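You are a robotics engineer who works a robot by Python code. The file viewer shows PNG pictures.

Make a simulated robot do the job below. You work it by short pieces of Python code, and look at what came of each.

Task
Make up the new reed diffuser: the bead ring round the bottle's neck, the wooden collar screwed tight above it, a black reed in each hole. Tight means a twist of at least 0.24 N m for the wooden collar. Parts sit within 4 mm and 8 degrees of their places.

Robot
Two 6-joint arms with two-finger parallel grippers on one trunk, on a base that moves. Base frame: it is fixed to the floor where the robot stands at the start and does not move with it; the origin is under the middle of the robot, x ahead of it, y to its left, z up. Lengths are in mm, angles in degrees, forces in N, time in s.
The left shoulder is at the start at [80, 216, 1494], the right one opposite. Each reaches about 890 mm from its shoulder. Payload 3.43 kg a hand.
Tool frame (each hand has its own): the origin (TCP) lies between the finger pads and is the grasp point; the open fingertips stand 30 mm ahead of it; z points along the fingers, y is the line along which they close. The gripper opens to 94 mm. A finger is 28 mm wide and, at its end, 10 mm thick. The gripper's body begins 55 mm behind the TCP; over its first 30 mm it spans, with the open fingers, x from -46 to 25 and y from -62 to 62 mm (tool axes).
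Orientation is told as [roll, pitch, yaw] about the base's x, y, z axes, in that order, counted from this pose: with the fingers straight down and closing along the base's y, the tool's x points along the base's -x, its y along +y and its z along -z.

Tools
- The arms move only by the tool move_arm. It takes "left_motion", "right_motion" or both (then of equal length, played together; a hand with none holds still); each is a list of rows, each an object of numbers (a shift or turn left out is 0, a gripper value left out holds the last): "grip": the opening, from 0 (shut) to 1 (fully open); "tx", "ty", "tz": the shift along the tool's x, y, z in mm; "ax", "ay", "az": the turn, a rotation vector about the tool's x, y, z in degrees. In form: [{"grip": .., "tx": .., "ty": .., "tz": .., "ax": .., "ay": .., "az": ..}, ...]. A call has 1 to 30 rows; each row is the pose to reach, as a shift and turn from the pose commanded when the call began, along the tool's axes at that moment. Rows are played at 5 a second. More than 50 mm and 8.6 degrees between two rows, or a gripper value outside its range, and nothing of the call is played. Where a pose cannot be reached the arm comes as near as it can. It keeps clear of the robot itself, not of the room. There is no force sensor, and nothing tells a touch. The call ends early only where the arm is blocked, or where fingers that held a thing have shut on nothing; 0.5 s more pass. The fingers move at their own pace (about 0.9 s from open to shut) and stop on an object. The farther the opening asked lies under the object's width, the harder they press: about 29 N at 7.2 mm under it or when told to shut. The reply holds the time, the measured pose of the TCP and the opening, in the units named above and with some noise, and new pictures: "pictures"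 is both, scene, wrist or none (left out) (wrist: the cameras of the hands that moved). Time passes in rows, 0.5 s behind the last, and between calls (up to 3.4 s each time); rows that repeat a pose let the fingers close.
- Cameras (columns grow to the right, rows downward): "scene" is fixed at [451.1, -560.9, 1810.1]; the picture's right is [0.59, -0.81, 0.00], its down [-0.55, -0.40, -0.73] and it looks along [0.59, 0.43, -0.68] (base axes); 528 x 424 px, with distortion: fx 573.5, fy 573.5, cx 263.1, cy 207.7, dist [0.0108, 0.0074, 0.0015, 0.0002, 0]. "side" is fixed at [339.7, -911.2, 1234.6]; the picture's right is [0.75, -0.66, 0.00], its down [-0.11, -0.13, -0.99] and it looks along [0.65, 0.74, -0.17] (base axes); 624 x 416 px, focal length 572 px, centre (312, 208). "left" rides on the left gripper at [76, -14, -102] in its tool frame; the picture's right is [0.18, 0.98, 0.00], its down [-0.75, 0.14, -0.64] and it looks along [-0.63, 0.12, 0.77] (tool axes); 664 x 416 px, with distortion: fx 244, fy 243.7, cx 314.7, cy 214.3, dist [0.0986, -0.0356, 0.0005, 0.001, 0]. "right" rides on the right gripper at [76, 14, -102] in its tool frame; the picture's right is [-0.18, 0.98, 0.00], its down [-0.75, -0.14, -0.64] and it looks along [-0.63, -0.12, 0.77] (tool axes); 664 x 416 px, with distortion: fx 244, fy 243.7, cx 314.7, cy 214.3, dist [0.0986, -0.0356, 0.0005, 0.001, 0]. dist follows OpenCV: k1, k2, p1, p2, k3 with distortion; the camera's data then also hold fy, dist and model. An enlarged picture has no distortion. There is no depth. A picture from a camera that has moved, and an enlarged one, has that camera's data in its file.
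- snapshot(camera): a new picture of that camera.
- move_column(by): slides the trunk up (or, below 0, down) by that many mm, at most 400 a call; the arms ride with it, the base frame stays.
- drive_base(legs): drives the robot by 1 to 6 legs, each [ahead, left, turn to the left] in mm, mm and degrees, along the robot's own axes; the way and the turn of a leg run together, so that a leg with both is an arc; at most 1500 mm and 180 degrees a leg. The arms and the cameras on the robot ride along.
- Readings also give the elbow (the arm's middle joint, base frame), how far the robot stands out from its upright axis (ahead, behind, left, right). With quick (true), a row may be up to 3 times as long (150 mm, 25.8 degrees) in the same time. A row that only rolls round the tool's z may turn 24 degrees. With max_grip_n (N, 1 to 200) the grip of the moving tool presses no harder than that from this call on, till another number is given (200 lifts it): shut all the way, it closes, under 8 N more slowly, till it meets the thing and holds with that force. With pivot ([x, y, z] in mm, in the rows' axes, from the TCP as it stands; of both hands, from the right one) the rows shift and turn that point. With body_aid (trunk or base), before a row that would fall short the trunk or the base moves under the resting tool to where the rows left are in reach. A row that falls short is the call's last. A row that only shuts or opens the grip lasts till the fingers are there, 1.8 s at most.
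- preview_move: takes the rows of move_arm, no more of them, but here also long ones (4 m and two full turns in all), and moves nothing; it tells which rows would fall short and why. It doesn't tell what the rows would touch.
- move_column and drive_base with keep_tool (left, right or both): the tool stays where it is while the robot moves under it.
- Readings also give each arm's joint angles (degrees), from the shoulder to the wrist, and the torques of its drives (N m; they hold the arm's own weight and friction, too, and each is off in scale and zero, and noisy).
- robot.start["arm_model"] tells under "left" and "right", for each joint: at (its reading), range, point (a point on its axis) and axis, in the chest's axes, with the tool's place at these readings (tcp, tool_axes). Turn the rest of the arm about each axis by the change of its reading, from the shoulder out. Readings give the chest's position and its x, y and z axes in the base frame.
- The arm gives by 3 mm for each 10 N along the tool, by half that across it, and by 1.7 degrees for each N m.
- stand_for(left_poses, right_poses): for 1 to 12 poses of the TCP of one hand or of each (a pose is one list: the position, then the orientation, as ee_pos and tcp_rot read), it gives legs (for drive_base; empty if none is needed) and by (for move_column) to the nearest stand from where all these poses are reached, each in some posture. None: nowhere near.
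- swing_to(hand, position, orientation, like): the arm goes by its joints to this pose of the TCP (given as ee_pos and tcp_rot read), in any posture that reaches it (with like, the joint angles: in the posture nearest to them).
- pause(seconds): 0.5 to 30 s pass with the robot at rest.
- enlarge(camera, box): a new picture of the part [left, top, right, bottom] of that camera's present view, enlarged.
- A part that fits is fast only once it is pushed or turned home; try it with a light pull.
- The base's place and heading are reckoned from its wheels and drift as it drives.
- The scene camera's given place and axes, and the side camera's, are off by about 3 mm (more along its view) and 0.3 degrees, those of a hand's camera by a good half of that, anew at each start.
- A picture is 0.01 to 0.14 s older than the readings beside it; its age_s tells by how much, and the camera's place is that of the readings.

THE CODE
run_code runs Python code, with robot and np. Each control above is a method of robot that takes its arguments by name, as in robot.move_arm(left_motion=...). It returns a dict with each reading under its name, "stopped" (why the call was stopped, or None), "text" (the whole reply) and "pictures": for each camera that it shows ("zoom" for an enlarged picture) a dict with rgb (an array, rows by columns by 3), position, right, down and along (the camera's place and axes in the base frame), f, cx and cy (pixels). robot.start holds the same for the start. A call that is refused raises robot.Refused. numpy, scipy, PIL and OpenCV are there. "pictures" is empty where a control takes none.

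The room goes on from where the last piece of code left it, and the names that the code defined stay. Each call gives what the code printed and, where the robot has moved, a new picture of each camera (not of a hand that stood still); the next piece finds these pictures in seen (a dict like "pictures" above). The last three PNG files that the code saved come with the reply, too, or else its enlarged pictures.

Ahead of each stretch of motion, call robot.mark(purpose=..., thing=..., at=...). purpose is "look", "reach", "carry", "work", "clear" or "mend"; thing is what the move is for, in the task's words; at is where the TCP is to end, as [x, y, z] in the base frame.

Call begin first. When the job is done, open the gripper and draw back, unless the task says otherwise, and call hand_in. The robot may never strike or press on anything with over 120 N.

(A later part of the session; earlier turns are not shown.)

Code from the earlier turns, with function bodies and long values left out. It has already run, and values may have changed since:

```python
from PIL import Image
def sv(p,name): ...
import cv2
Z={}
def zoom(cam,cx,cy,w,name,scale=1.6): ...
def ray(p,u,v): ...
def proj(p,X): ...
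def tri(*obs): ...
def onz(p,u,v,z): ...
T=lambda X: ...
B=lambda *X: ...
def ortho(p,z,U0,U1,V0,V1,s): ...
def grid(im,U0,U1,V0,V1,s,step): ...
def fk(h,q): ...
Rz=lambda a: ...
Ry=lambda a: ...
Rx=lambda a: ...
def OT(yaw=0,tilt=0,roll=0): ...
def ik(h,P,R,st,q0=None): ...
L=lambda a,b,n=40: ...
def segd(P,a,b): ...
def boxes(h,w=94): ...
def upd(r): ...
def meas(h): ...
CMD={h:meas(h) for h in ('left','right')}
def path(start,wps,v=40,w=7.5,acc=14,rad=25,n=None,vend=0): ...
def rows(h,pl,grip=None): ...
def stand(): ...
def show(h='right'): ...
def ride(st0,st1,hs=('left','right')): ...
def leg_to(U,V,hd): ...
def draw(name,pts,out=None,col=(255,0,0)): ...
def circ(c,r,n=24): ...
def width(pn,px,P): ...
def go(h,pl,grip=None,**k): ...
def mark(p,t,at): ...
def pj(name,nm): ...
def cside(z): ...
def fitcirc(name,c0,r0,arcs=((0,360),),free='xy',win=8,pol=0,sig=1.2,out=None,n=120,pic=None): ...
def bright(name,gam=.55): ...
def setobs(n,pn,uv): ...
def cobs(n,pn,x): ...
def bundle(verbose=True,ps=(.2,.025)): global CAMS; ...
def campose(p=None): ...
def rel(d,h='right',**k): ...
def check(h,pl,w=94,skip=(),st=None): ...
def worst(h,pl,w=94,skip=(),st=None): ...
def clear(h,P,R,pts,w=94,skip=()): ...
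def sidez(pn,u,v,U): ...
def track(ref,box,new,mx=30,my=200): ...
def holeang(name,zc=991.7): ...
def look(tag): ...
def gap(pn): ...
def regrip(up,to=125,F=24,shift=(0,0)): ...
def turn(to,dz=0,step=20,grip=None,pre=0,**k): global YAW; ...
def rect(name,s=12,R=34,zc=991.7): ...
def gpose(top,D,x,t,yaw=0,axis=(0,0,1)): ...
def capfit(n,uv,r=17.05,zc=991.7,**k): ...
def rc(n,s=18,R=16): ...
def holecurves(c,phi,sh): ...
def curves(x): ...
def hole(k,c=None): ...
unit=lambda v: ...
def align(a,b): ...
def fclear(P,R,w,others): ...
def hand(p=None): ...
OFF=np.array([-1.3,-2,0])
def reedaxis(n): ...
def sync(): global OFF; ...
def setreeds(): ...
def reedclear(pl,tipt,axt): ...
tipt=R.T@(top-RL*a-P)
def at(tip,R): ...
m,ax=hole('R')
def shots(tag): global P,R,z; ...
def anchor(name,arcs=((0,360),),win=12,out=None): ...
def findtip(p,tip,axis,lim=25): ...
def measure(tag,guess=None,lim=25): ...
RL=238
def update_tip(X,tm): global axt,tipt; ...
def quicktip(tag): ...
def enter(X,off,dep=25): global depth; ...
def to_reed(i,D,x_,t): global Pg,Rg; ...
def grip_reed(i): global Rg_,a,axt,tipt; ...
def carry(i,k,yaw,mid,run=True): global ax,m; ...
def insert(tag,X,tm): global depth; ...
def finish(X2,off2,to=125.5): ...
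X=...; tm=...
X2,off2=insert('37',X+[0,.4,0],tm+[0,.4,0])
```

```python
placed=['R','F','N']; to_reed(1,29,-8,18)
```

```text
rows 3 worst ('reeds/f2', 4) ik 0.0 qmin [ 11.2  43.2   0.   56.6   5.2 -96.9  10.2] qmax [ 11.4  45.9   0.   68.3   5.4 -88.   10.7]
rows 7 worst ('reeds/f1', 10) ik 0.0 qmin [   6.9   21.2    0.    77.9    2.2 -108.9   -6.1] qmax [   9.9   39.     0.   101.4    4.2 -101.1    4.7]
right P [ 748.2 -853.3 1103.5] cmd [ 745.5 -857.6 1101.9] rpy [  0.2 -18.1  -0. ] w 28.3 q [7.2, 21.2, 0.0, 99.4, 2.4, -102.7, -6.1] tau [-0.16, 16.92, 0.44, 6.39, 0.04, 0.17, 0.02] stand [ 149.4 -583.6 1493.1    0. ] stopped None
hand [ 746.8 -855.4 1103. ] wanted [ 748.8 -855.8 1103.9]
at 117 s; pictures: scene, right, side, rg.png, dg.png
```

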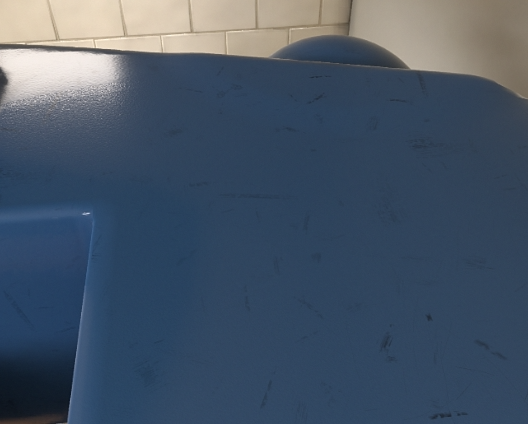

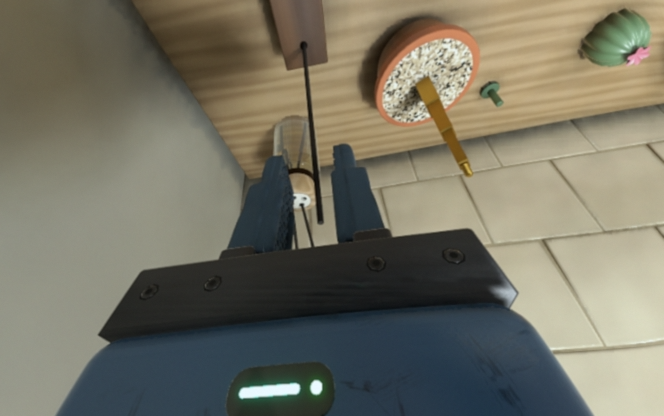

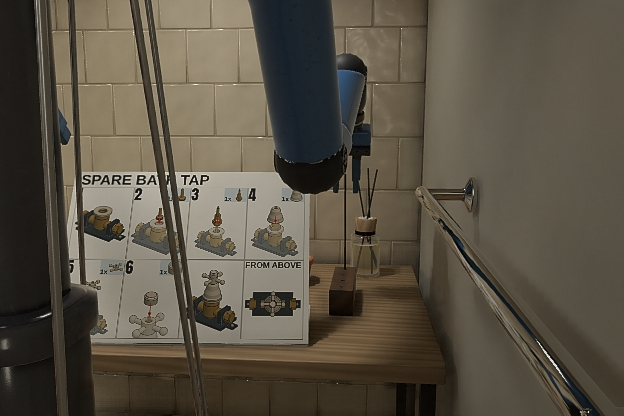

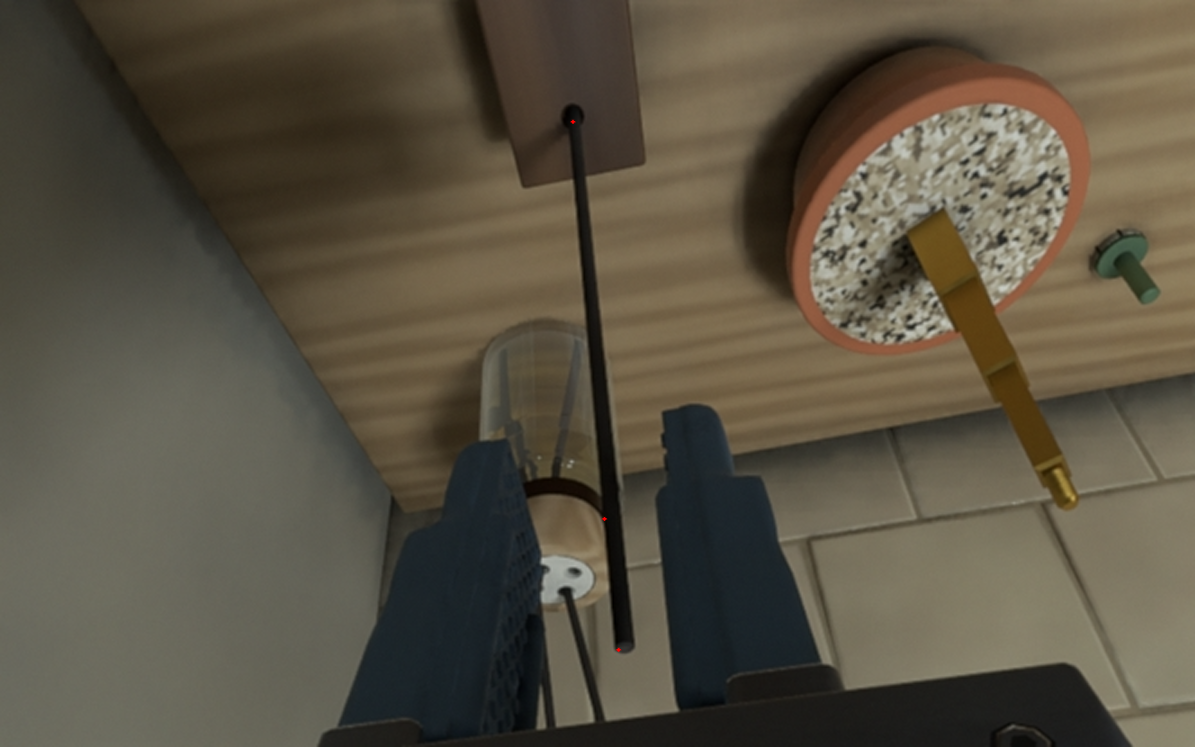

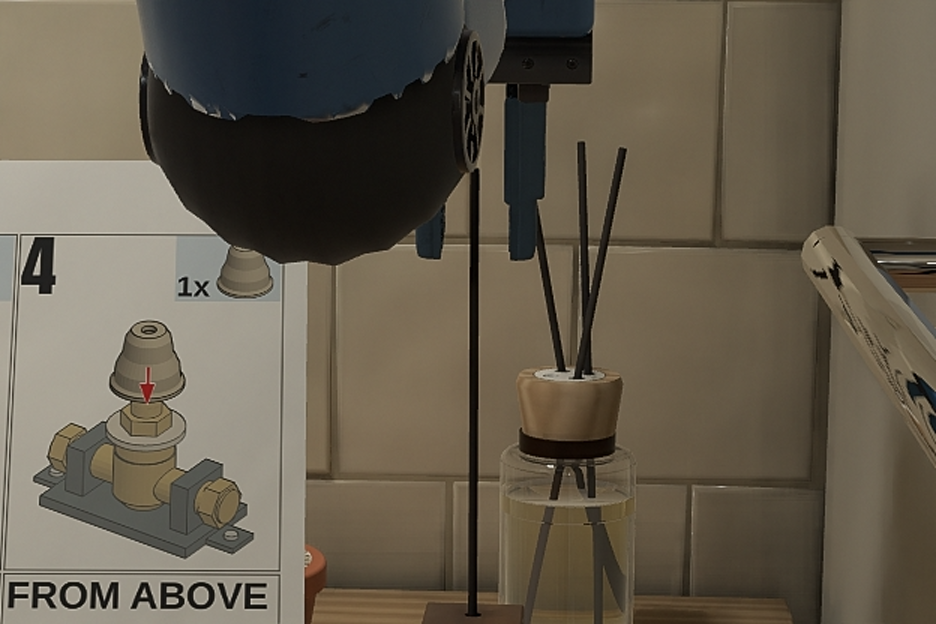

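```python
grip_reed(1)
if carry(1,'L',-15,[([805,-866,965],OT(-4,21,1)),([848,-882,1014],OT(-11,26,2))]):
    shots('38'); X,tm=measure('38',lim=18)
```

```text
right P [ 749.5 -853.8 1104.1] cmd [ 745.5 -857.6 1101.9] rpy [  0.1 -17.9   0. ] w 2.5 q [7.3, 21.3, 0.0, 99.2, 2.3, -102.7, -6.1] tau [-0.5, 16.11, 0.5, 6.18, -0.02, 0.24, -0.02] stand [ 149.6 -583.6 1493.1    0. ] stopped None
top in tool [-18.3   0.    3.8] tip [ 58.3   0.  229.2]
rows 10 worst ('card/cam', 34) ik 0.0 qmin [   6.8   21.6    0.    92.2    1.2 -111.8   -6. ] qmax [  10.    38.8    0.   103.3    2.8 -103.2    7.3]
reed: to reeds, to bottle, tip z [(129, 108, 872), (128, 108, 886), (128, 108, 907), (119, 97, 935), (92, 70, 961), (62, 48, 990), (36, 28, 1012), (14, 20, 1012), (9, 14, 1006), (8, 11, 1003)]
every row is in reach
right P [ 840.4 -896.3 1232.4] cmd [ 835.3 -899.  1231.1] rpy [  6.2 -27.2 -16.9] w 2.6 q [10.4, 39.0, 0.0, 91.7, 3.1, -102.9, 6.8] tau [-0.33, 20.51, 0.6, 6.06, -0.05, 0.39, 0.03] stand [ 150.7 -583.7 1494.     0. ] stopped None
tip by model [ 894.1 -889.  1001.6] [[495.2 211.8]] cap px [[450.6 230.8]]
r38 circle [ 897.18 -895.63  991.9    17.6 ] res px 0.19
d38 circle [ 898.8  -896.34  991.63   17.6 ] res px 0.06
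Traceback (most recent call last):
  File "code70", line 4, in <module>
    shots('38'); X,tm=measure('38',lim=18)
                      ~~~~~~~^^^^^^^^^^^^^
  File "code56", line 20, in measure
    a=findtip(pr_,tip,axis,lim); b=findtip(pd_,tip,axis,lim); X,res=tri((pr_,*a),(pd_,*b)); X=T(X)
                                   ~~~~~~~^^^^^^^^^^^^^^^^^^
  File "code56", line 14, in findtip
    col=gaussian_filter(I[:,j-5:j+6].mean(1),1); lev=np.median(col[s>lim]); i=np.where((col>lev+.3)&(s<lim))[0].max()
                                                                              ~~~~~~~~~~~~~~~~~~~~~~~~~~~~~~~~~~~~~^^
ValueError: zero-size array to reduction operation maximum which has no identity
at 122 s; pictures: scene, right, side, r38.png, d38.png
```

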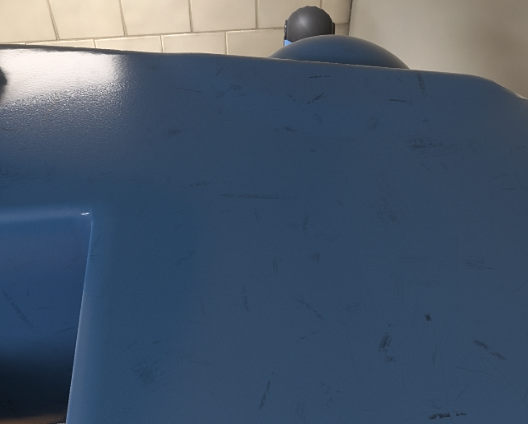

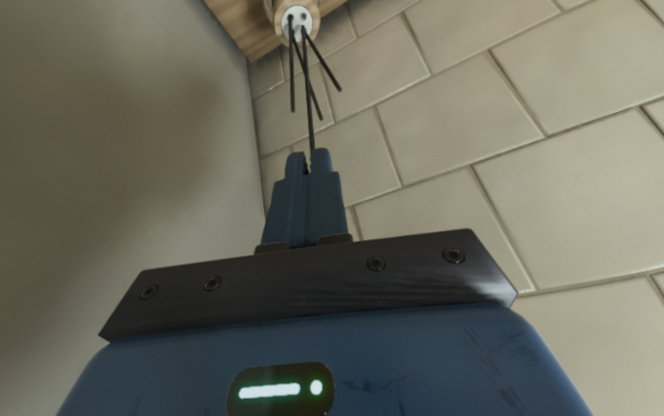

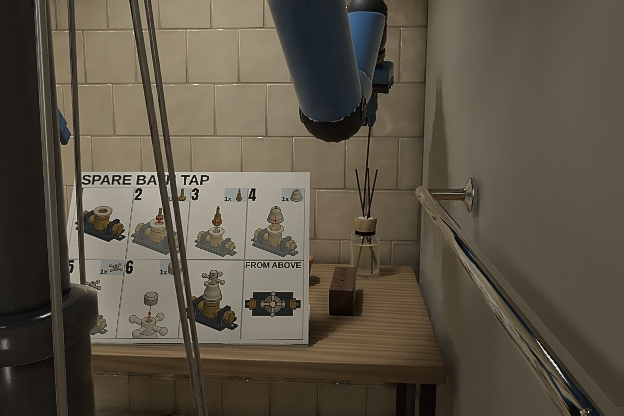

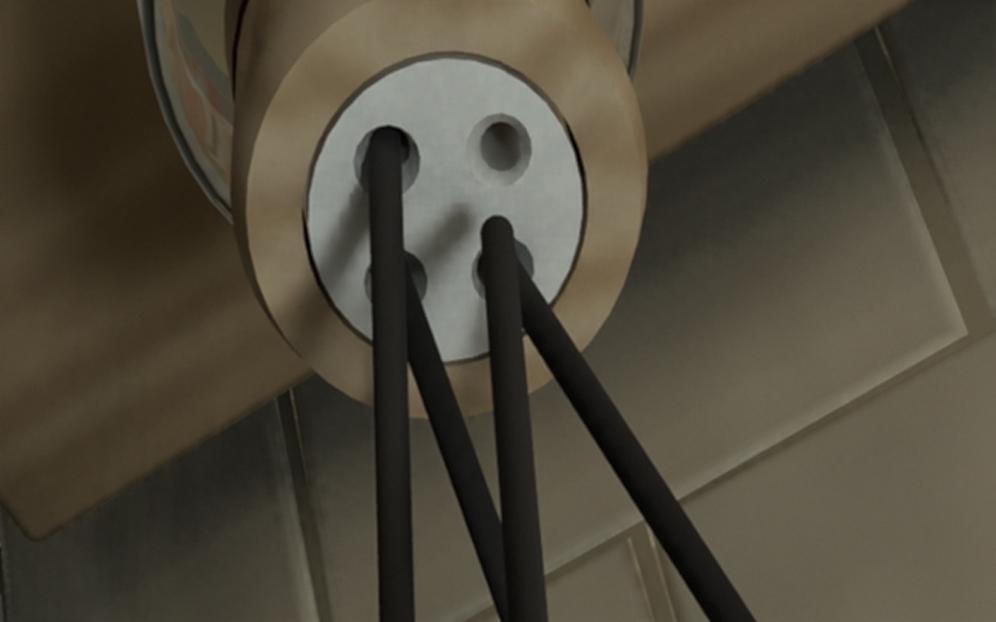

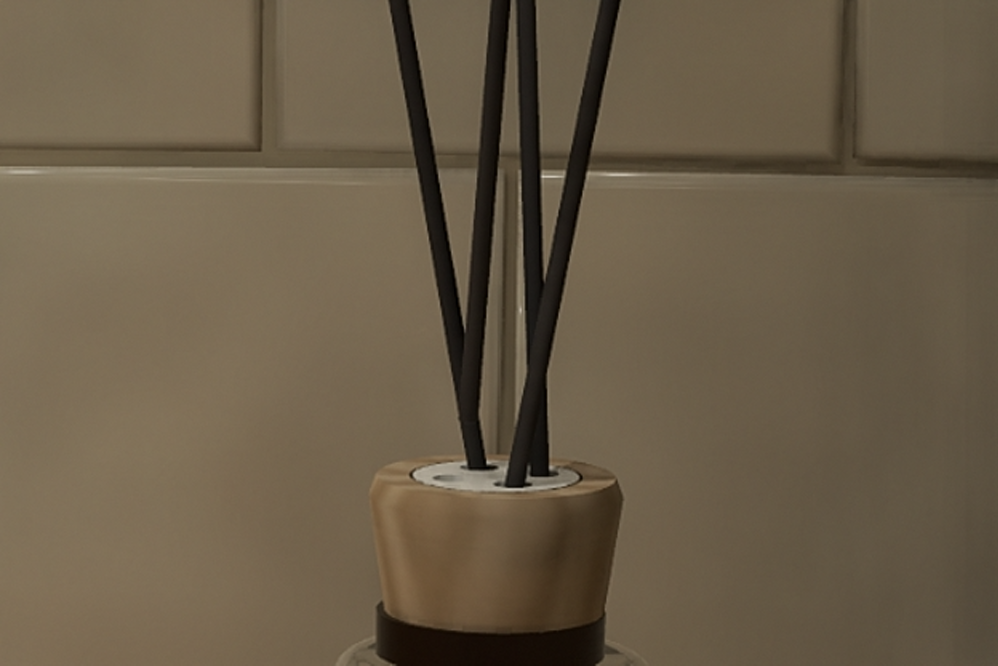

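```python
pr_=anchor('r38',win=25); pd_=anchor('d38',win=8); P,R=hand(Z['r38']); tm=P+R@tipt+T(pr_['position']-Z['r38']['position'])
X,res=tri((pr_,497.5,232),(pd_,469,421)); X=T(X); ua=findtip(pr_,X,ax,8); X,res=tri((pr_,*ua),(pd_,469,421)); X=T(X); d=X-m
print(ua,X,res,'model',tm,'along',d@ax,'off',d-(d@ax)*ax)
im=np.clip(Z['d38']['rgb'][370:500,410:560].astype(float)*4,0,255).astype(np.uint8); im=cv2.resize(im,None,fx=5,fy=5,interpolation=cv2.INTER_CUBIC); cv2.circle(im,(int(59.5*5),int(51.5*5)),2,(0,255,0),-1); Image.fromarray(im).save('tip.png')
```

```text
r38 circle [ 897.18 -895.63  991.9    17.6 ] res px 0.24
d38 circle [ 898.8  -896.34  991.63   17.6 ] res px 0.06
[484.6 245. ] [ 897.2 -891.  1003.4] [0.7, 0.7] model [ 895.7 -889.2 1001.6] along 11.37385423971383 off [ 3.2 -3.6  0.3]
at 122 s; pictures: tip.png
```

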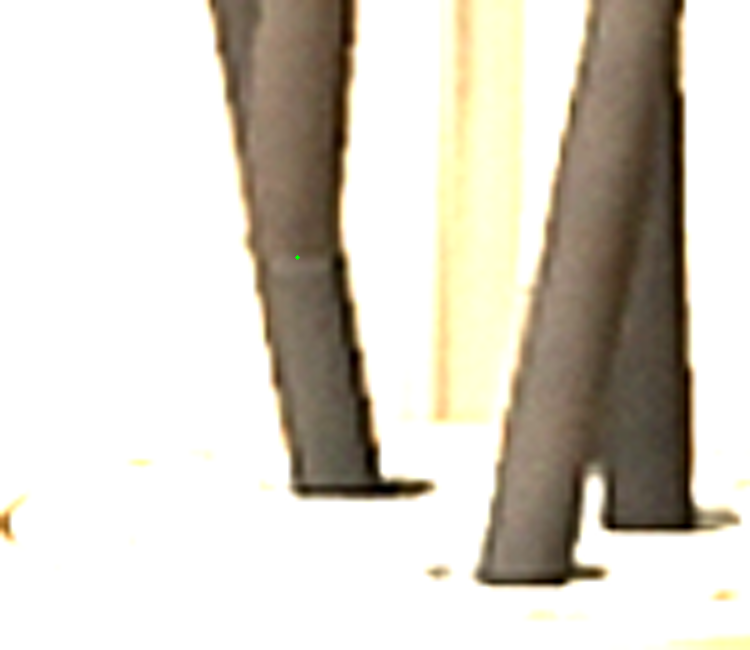

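```python
X,res=tri((pr_,497.3,232.5),(pd_,469,420.3)); X=T(X); d=X-m; print(X,res,'along',d@ax,'off',d-(d@ax)*ax)
update_tip(X,tm)
go('right',rel(m+ax*3.5-X,v=6,acc=4)); shots('39'); X,off=quicktip('39')
```

```text
[ 896.8 -890.  1003.5] [0.2, 0.2] along 11.48483235645594 off [ 2.8 -2.7  0.3]
right P [ 838.2 -893.5 1224.6] cmd [ 833.8 -895.9 1222.9] rpy [  6.2 -27.2 -16.9] w 2.5 q [10.1, 37.9, 0.0, 92.0, 3.0, -102.2, 7.0] tau [0.03, 20.67, 0.5, 5.93, 0.07, 0.36, -0.07] stand [ 151.  -584.1 1494.     0. ] stopped None
tip by model [ 894.2 -886.7  996.3] [[504.7 233.6]] cap px [[449.9 286.9]]
r39 circle [ 898.41 -895.44  991.9    17.6 ] res px 0.23
tip [ 894.6 -887.1  996.3] along 4.6 off [-0.5 -0.2 -0.1]
at 123 s; pictures: scene, right, side, r39.png, d39.png
```

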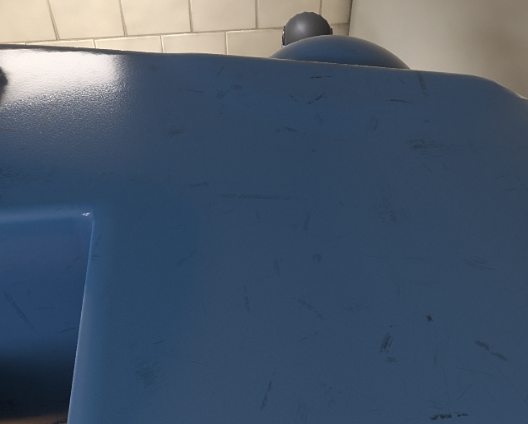

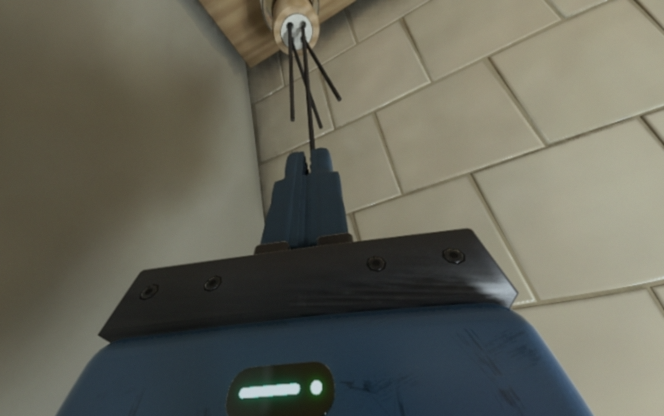

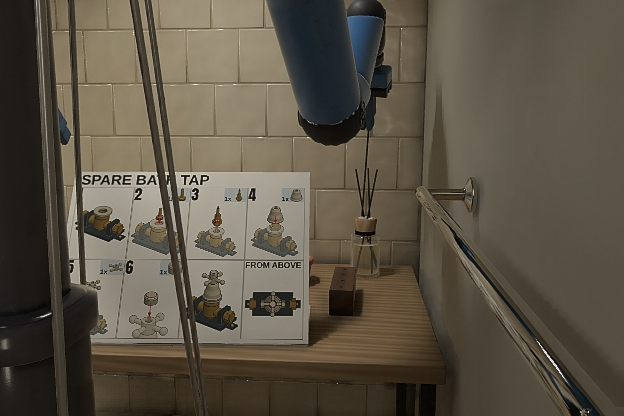

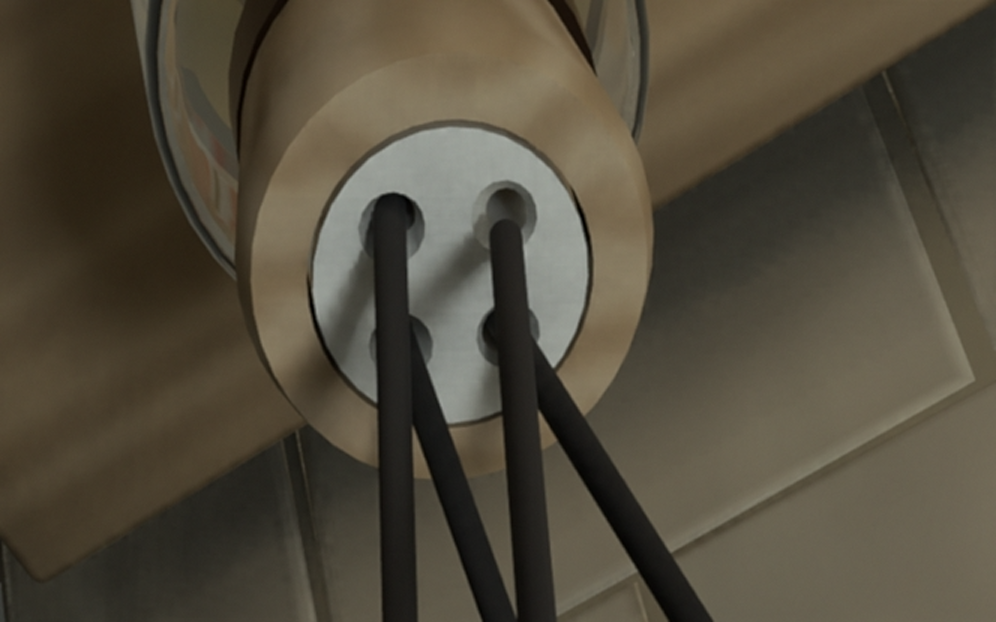

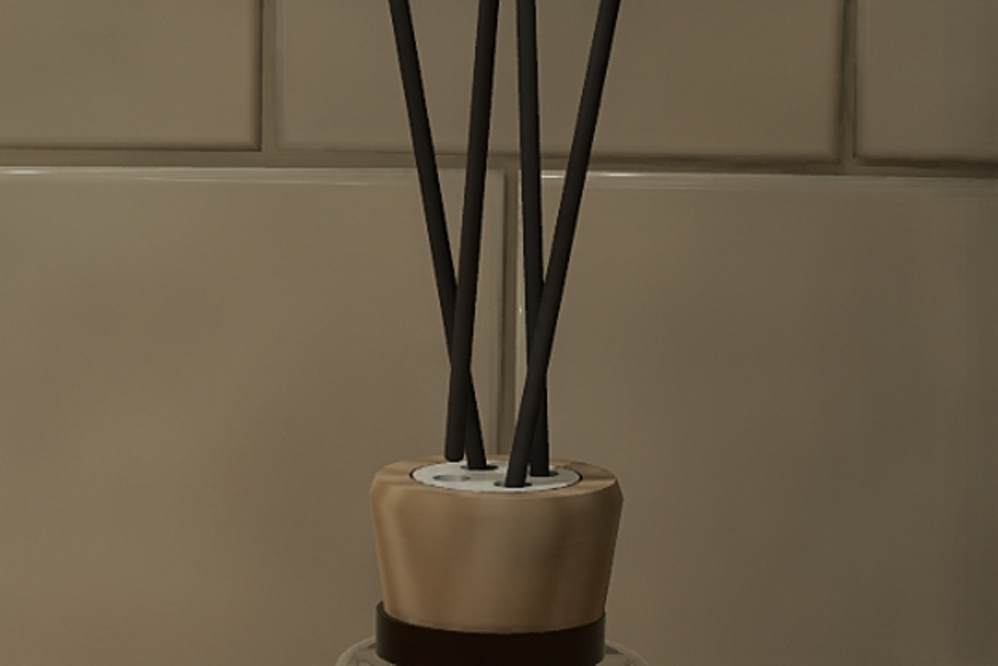

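```python
go('right',rel(-ax*17.5+[.2,.3,0],v=6,acc=3)); shots('40'); X2,off2=quicktip('40')
pl=rel(-ax*111); print('fingers at the end',fclear(pl[-1][0]-OFF,pl[-1][1],14,placed),fclear(pl[-1][0]-OFF,pl[-1][1],4,placed))
```

```text
right P [ 840.4 -892.4 1207.5] cmd [ 836.9 -894.7 1205.7] rpy [  6.2 -27.2 -16.9] w 2.5 q [9.9, 36.8, 0.0, 90.5, 2.8, -99.5, 7.0] tau [-0.83, 20.33, 0.56, 5.86, 0.02, 0.41, 0.06] stand [ 150.9 -584.  1494.     0. ] stopped None
tip by model [ 896.8 -885.1  978.1] [[495.6 233.5]] cap px [[441.2 367.9]]
r40 circle [ 898.41 -894.98  991.9    17.6 ] res px 0.21
tip [ 897.2 -885.9  978.1] along -13.9 off [-0.9  0.1 -0.1]
fingers at the end 13.0 13.8
at 124 s; pictures: scene, right, side, r40.png, d40.png
```

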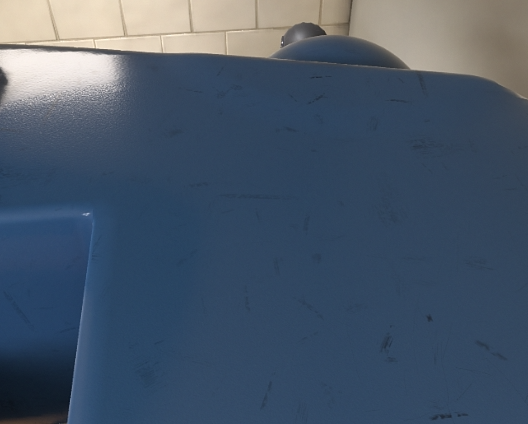

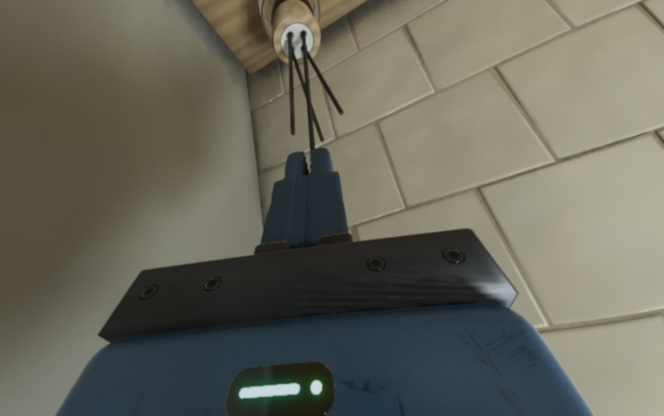

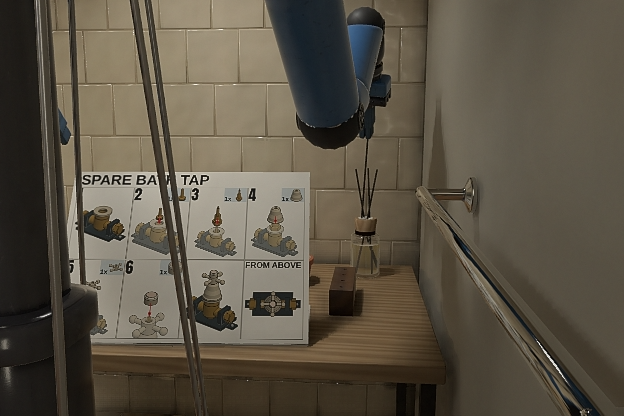

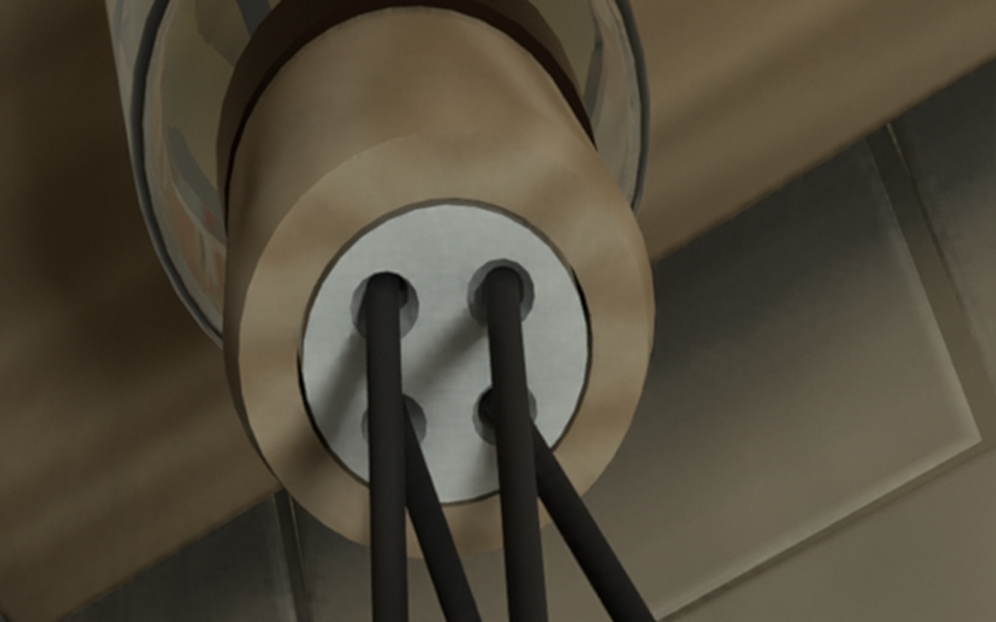

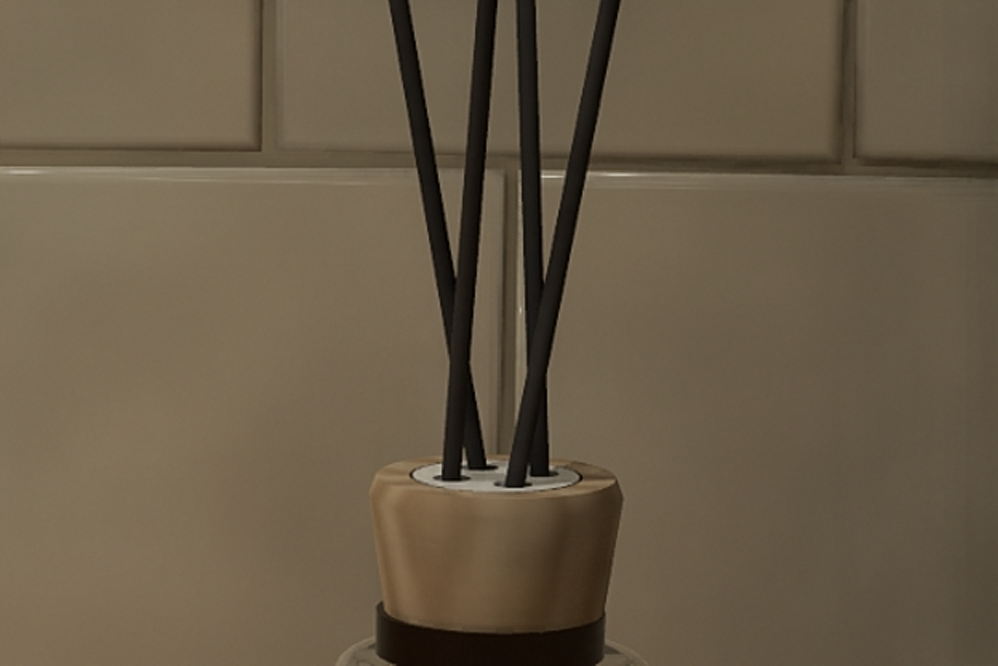

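```python
finish(X2,off2)
```

```text
rows 12 worst ('reeds/f1', 13) ik 0.0 qmin [  8.6  32.4   0.   76.6   2.  -99.1   7.4] qmax [  9.5  36.2   0.   90.6   2.5 -81.2   7.5]
end [('reeds/f2', 13), ('reeds/f1', 13), ('reeds/body', 63)] fingers 12.4
right P [ 860.9 -885.1 1097.6] cmd [ 855.9 -888.7 1095.9] rpy [  6.2 -27.2 -16.9] w 2.8 q [8.9, 32.7, 0.0, 76.7, 2.3, -81.6, 7.2] tau [-0.43, 21.27, 0.26, 6.39, 0.02, 0.4, -0.01] stand [ 150.8 -584.  1494.     0. ] stopped None
right P [ 859.9 -885.1 1098. ] cmd [ 855.9 -888.7 1095.9] rpy [  6.2 -27.2 -17.5] w 13.7 q [8.8, 32.8, 0.0, 76.5, 2.1, -81.6, 7.7] tau [-0.13, 20.26, 0.49, 6.89, 0.04, 0.36, -0.03] stand [ 150.9 -584.  1494.     0. ] stopped None
at 128 s; pictures: scene, right, side, dE.png, dF.png, rF.png
```

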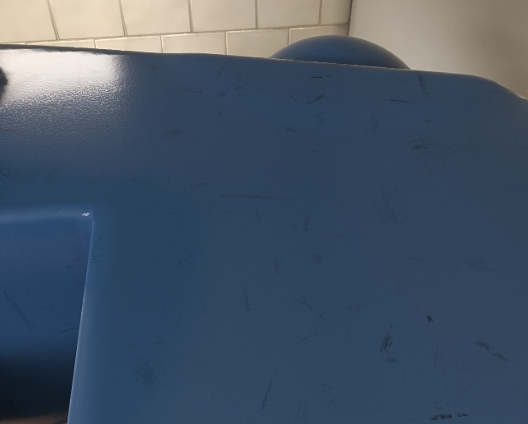

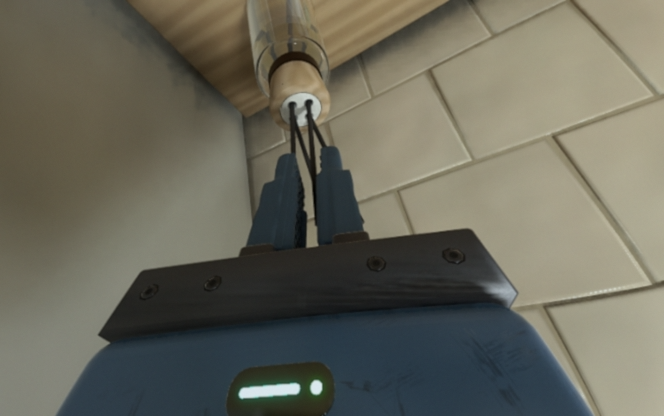

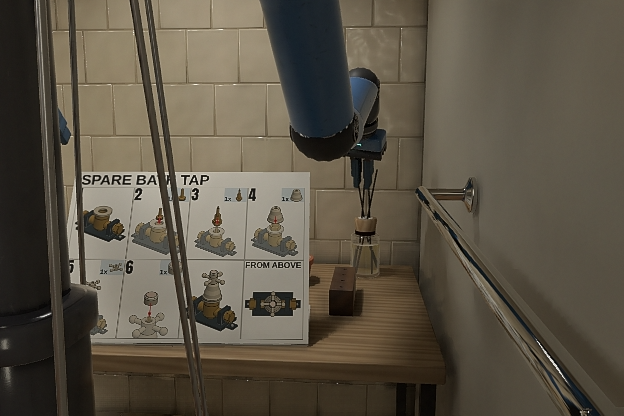

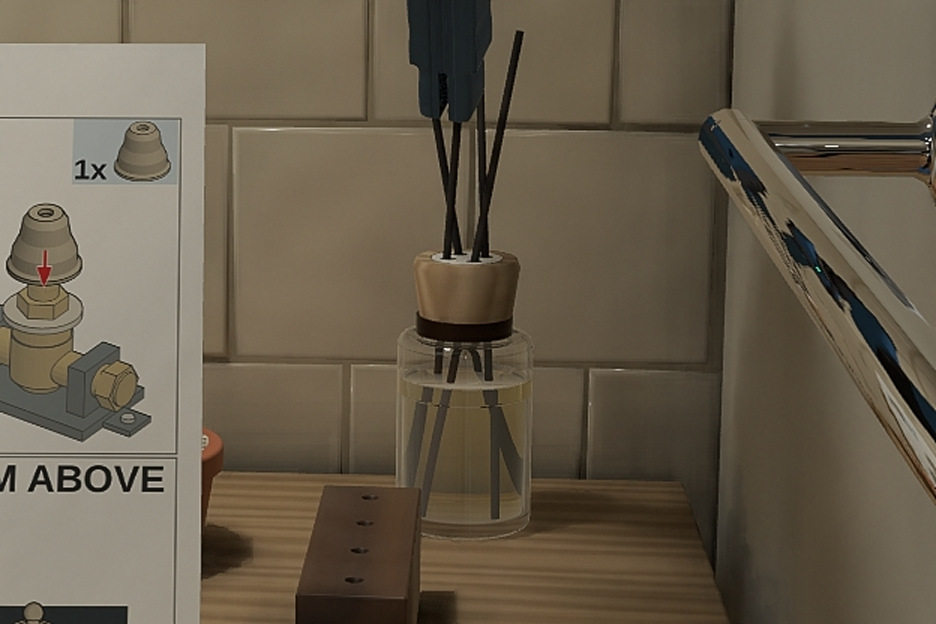

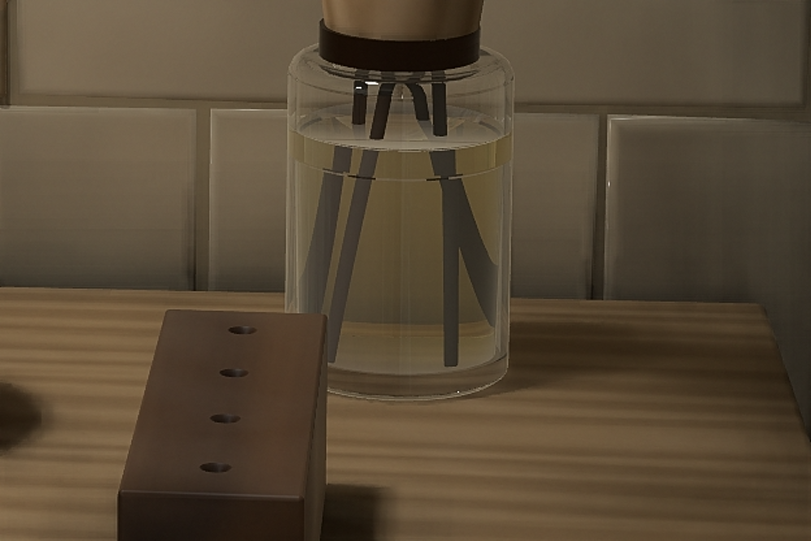

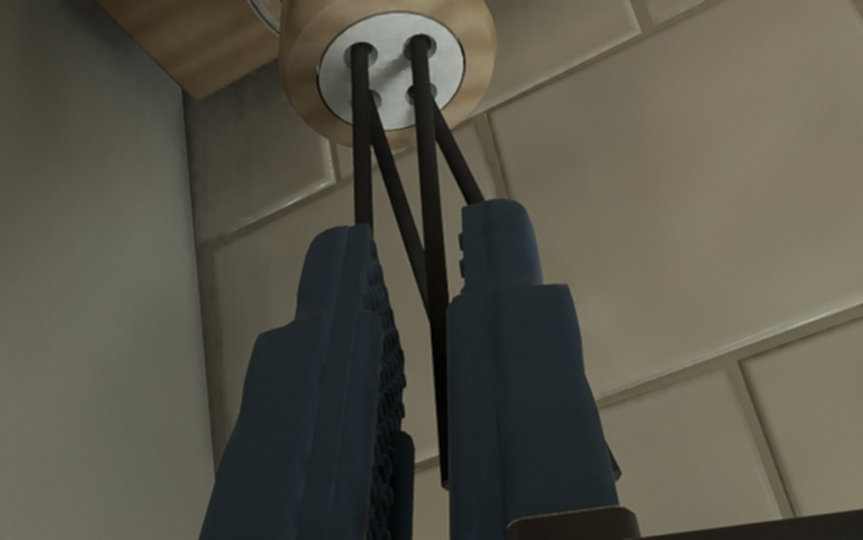

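```python
placed=['R','F','N','L']; setreeds(); P0,R_=CMD['right']
pl=path(CMD['right'],[(P0+ax*45+R_[:,0]*25,R_),([700,-890,1200],OT(0,27))],v=38,rad=20,acc=12)
g=[None if np.linalg.norm(p[0]-P0)<62 else 94 for p in pl]; k=g.index(94); c,e=worst('right',pl[k:],94); pv=robot.preview_move(right_motion=rows('right',pl))['text']; print(pv)
if c>10 and e<1 and 'every row' in pv:
    mark('clear','black reed',[703,-888,1202]); go('right',pl,g,max_grip_n=200)
z=zoom('side',366,220,180,'dZ',2); zoom('right',315,170,260,'rZ',1.7)
tops={k:hole(k)[0]+hole(k)[1]*(RL-127) for k in placed}
print({k:(proj(cside(z),B(t+[0,-.5,-.7]))[0].round().tolist(),proj(Z['rZ'],B(t))[0].round().tolist()) for k,t in tops.items()})
```

```text
rows 6 worst ('reeds/f1', 68) ik 0.0 qmin [   9.5   19.3    0.    96.6    2.9 -113.1   -9.2] qmax [ 13.2  26.3   0.  120.3   6.4 -95.2   3.7]
every row is in reach
right P [ 702.9 -886.3 1200.9] cmd [ 700. -890. 1200.] rpy [  0.4 -27.1  -0.1] w 93.7 q [13.6, 19.5, 0.0, 120.5, 7.0, -113.4, -9.2] tau [-0.65, 15.17, 0.66, 5.33, -0.02, 0.28, 0.06] stand [ 150.9 -584.2 1494.     0. ] stopped None
{'R': ([637.0, 62.0], [602.0, 508.0]), 'F': ([561.0, 67.0], [669.0, 473.0]), 'N': ([694.0, 71.0], [537.0, 485.0]), 'L': ([617.0, 76.0], [604.0, 447.0])}
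at 130 s; pictures: scene, right, side, dZ.png, rZ.png
```

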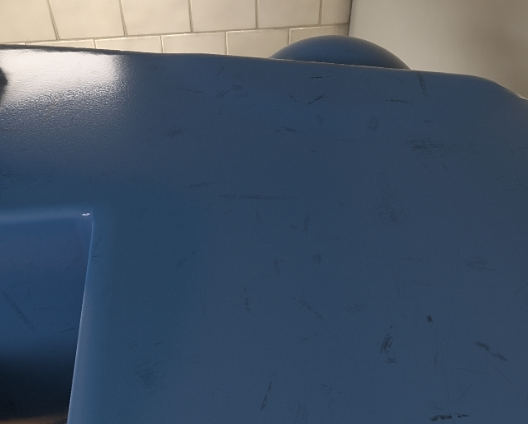

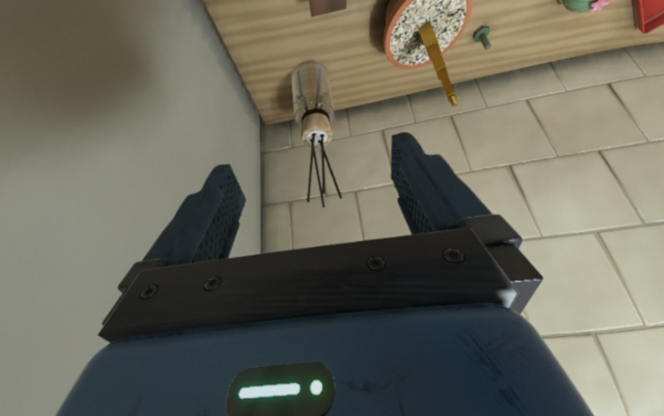

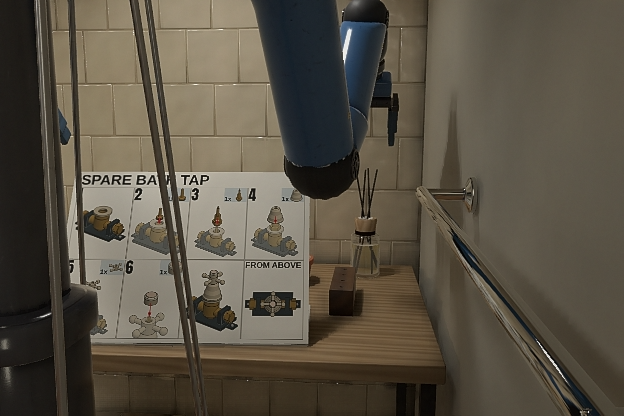

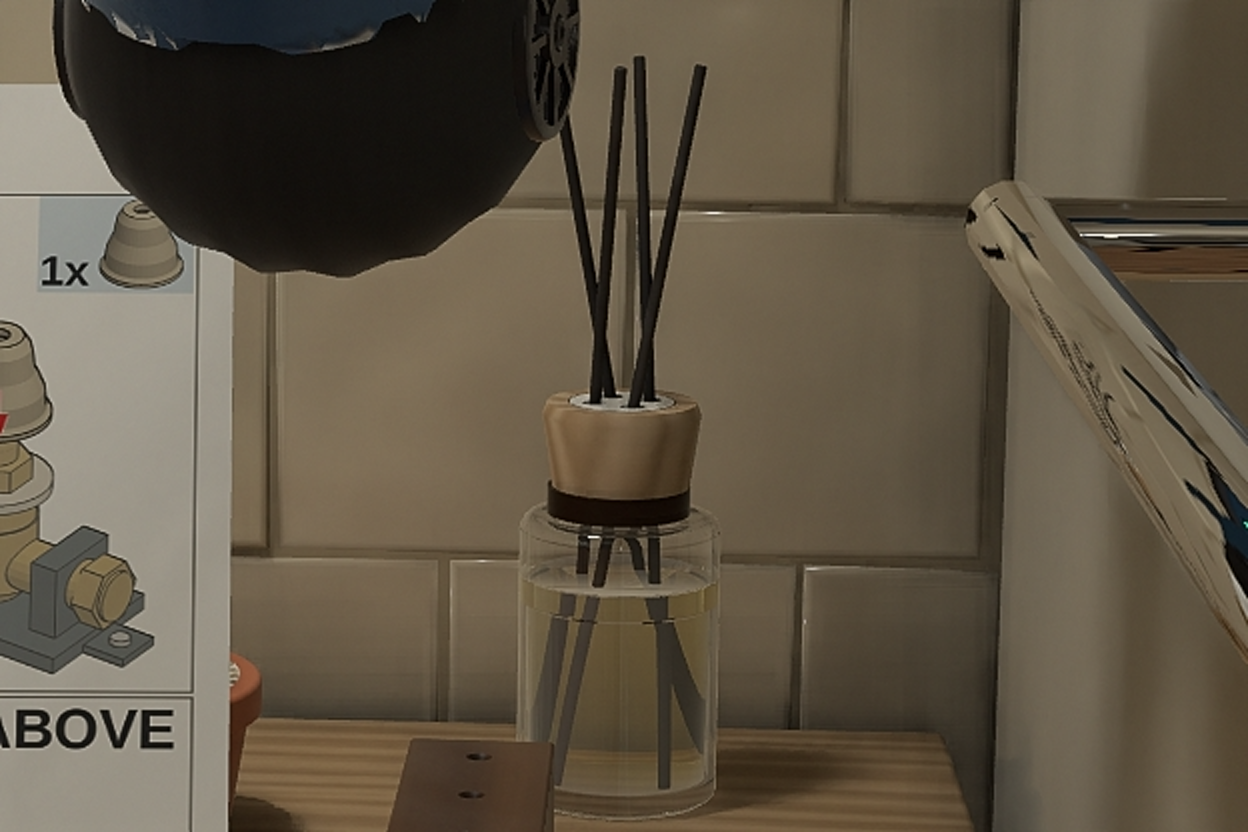

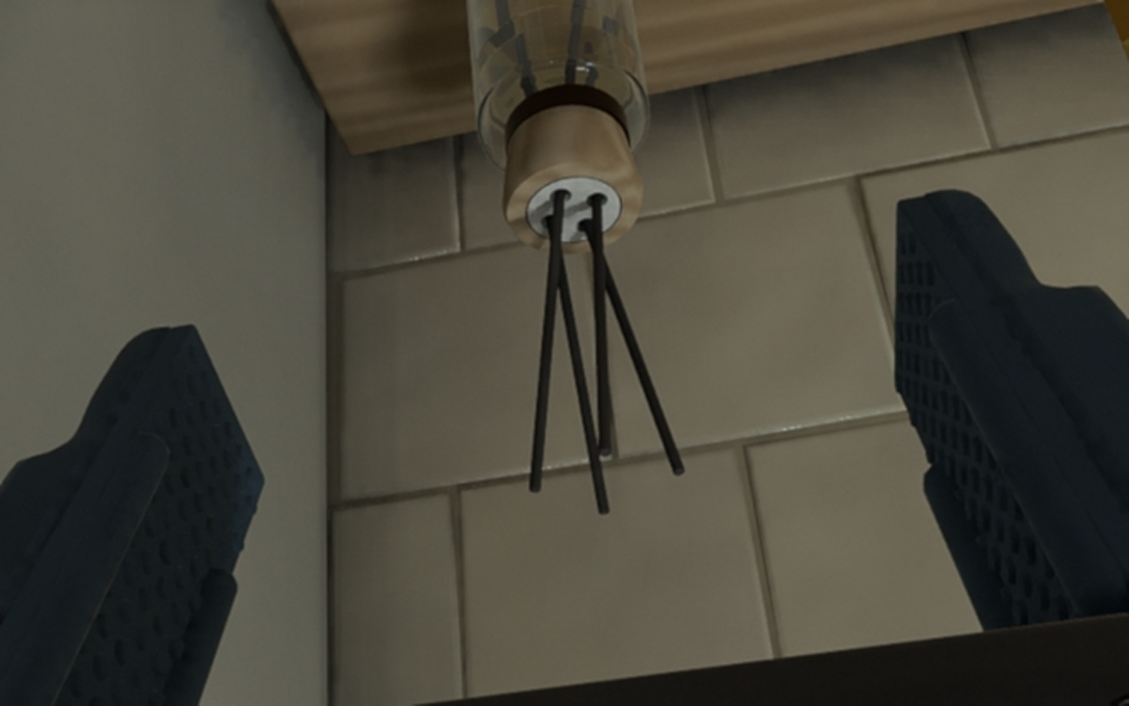

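Request:
hand_in()

```text
Handed in.
```

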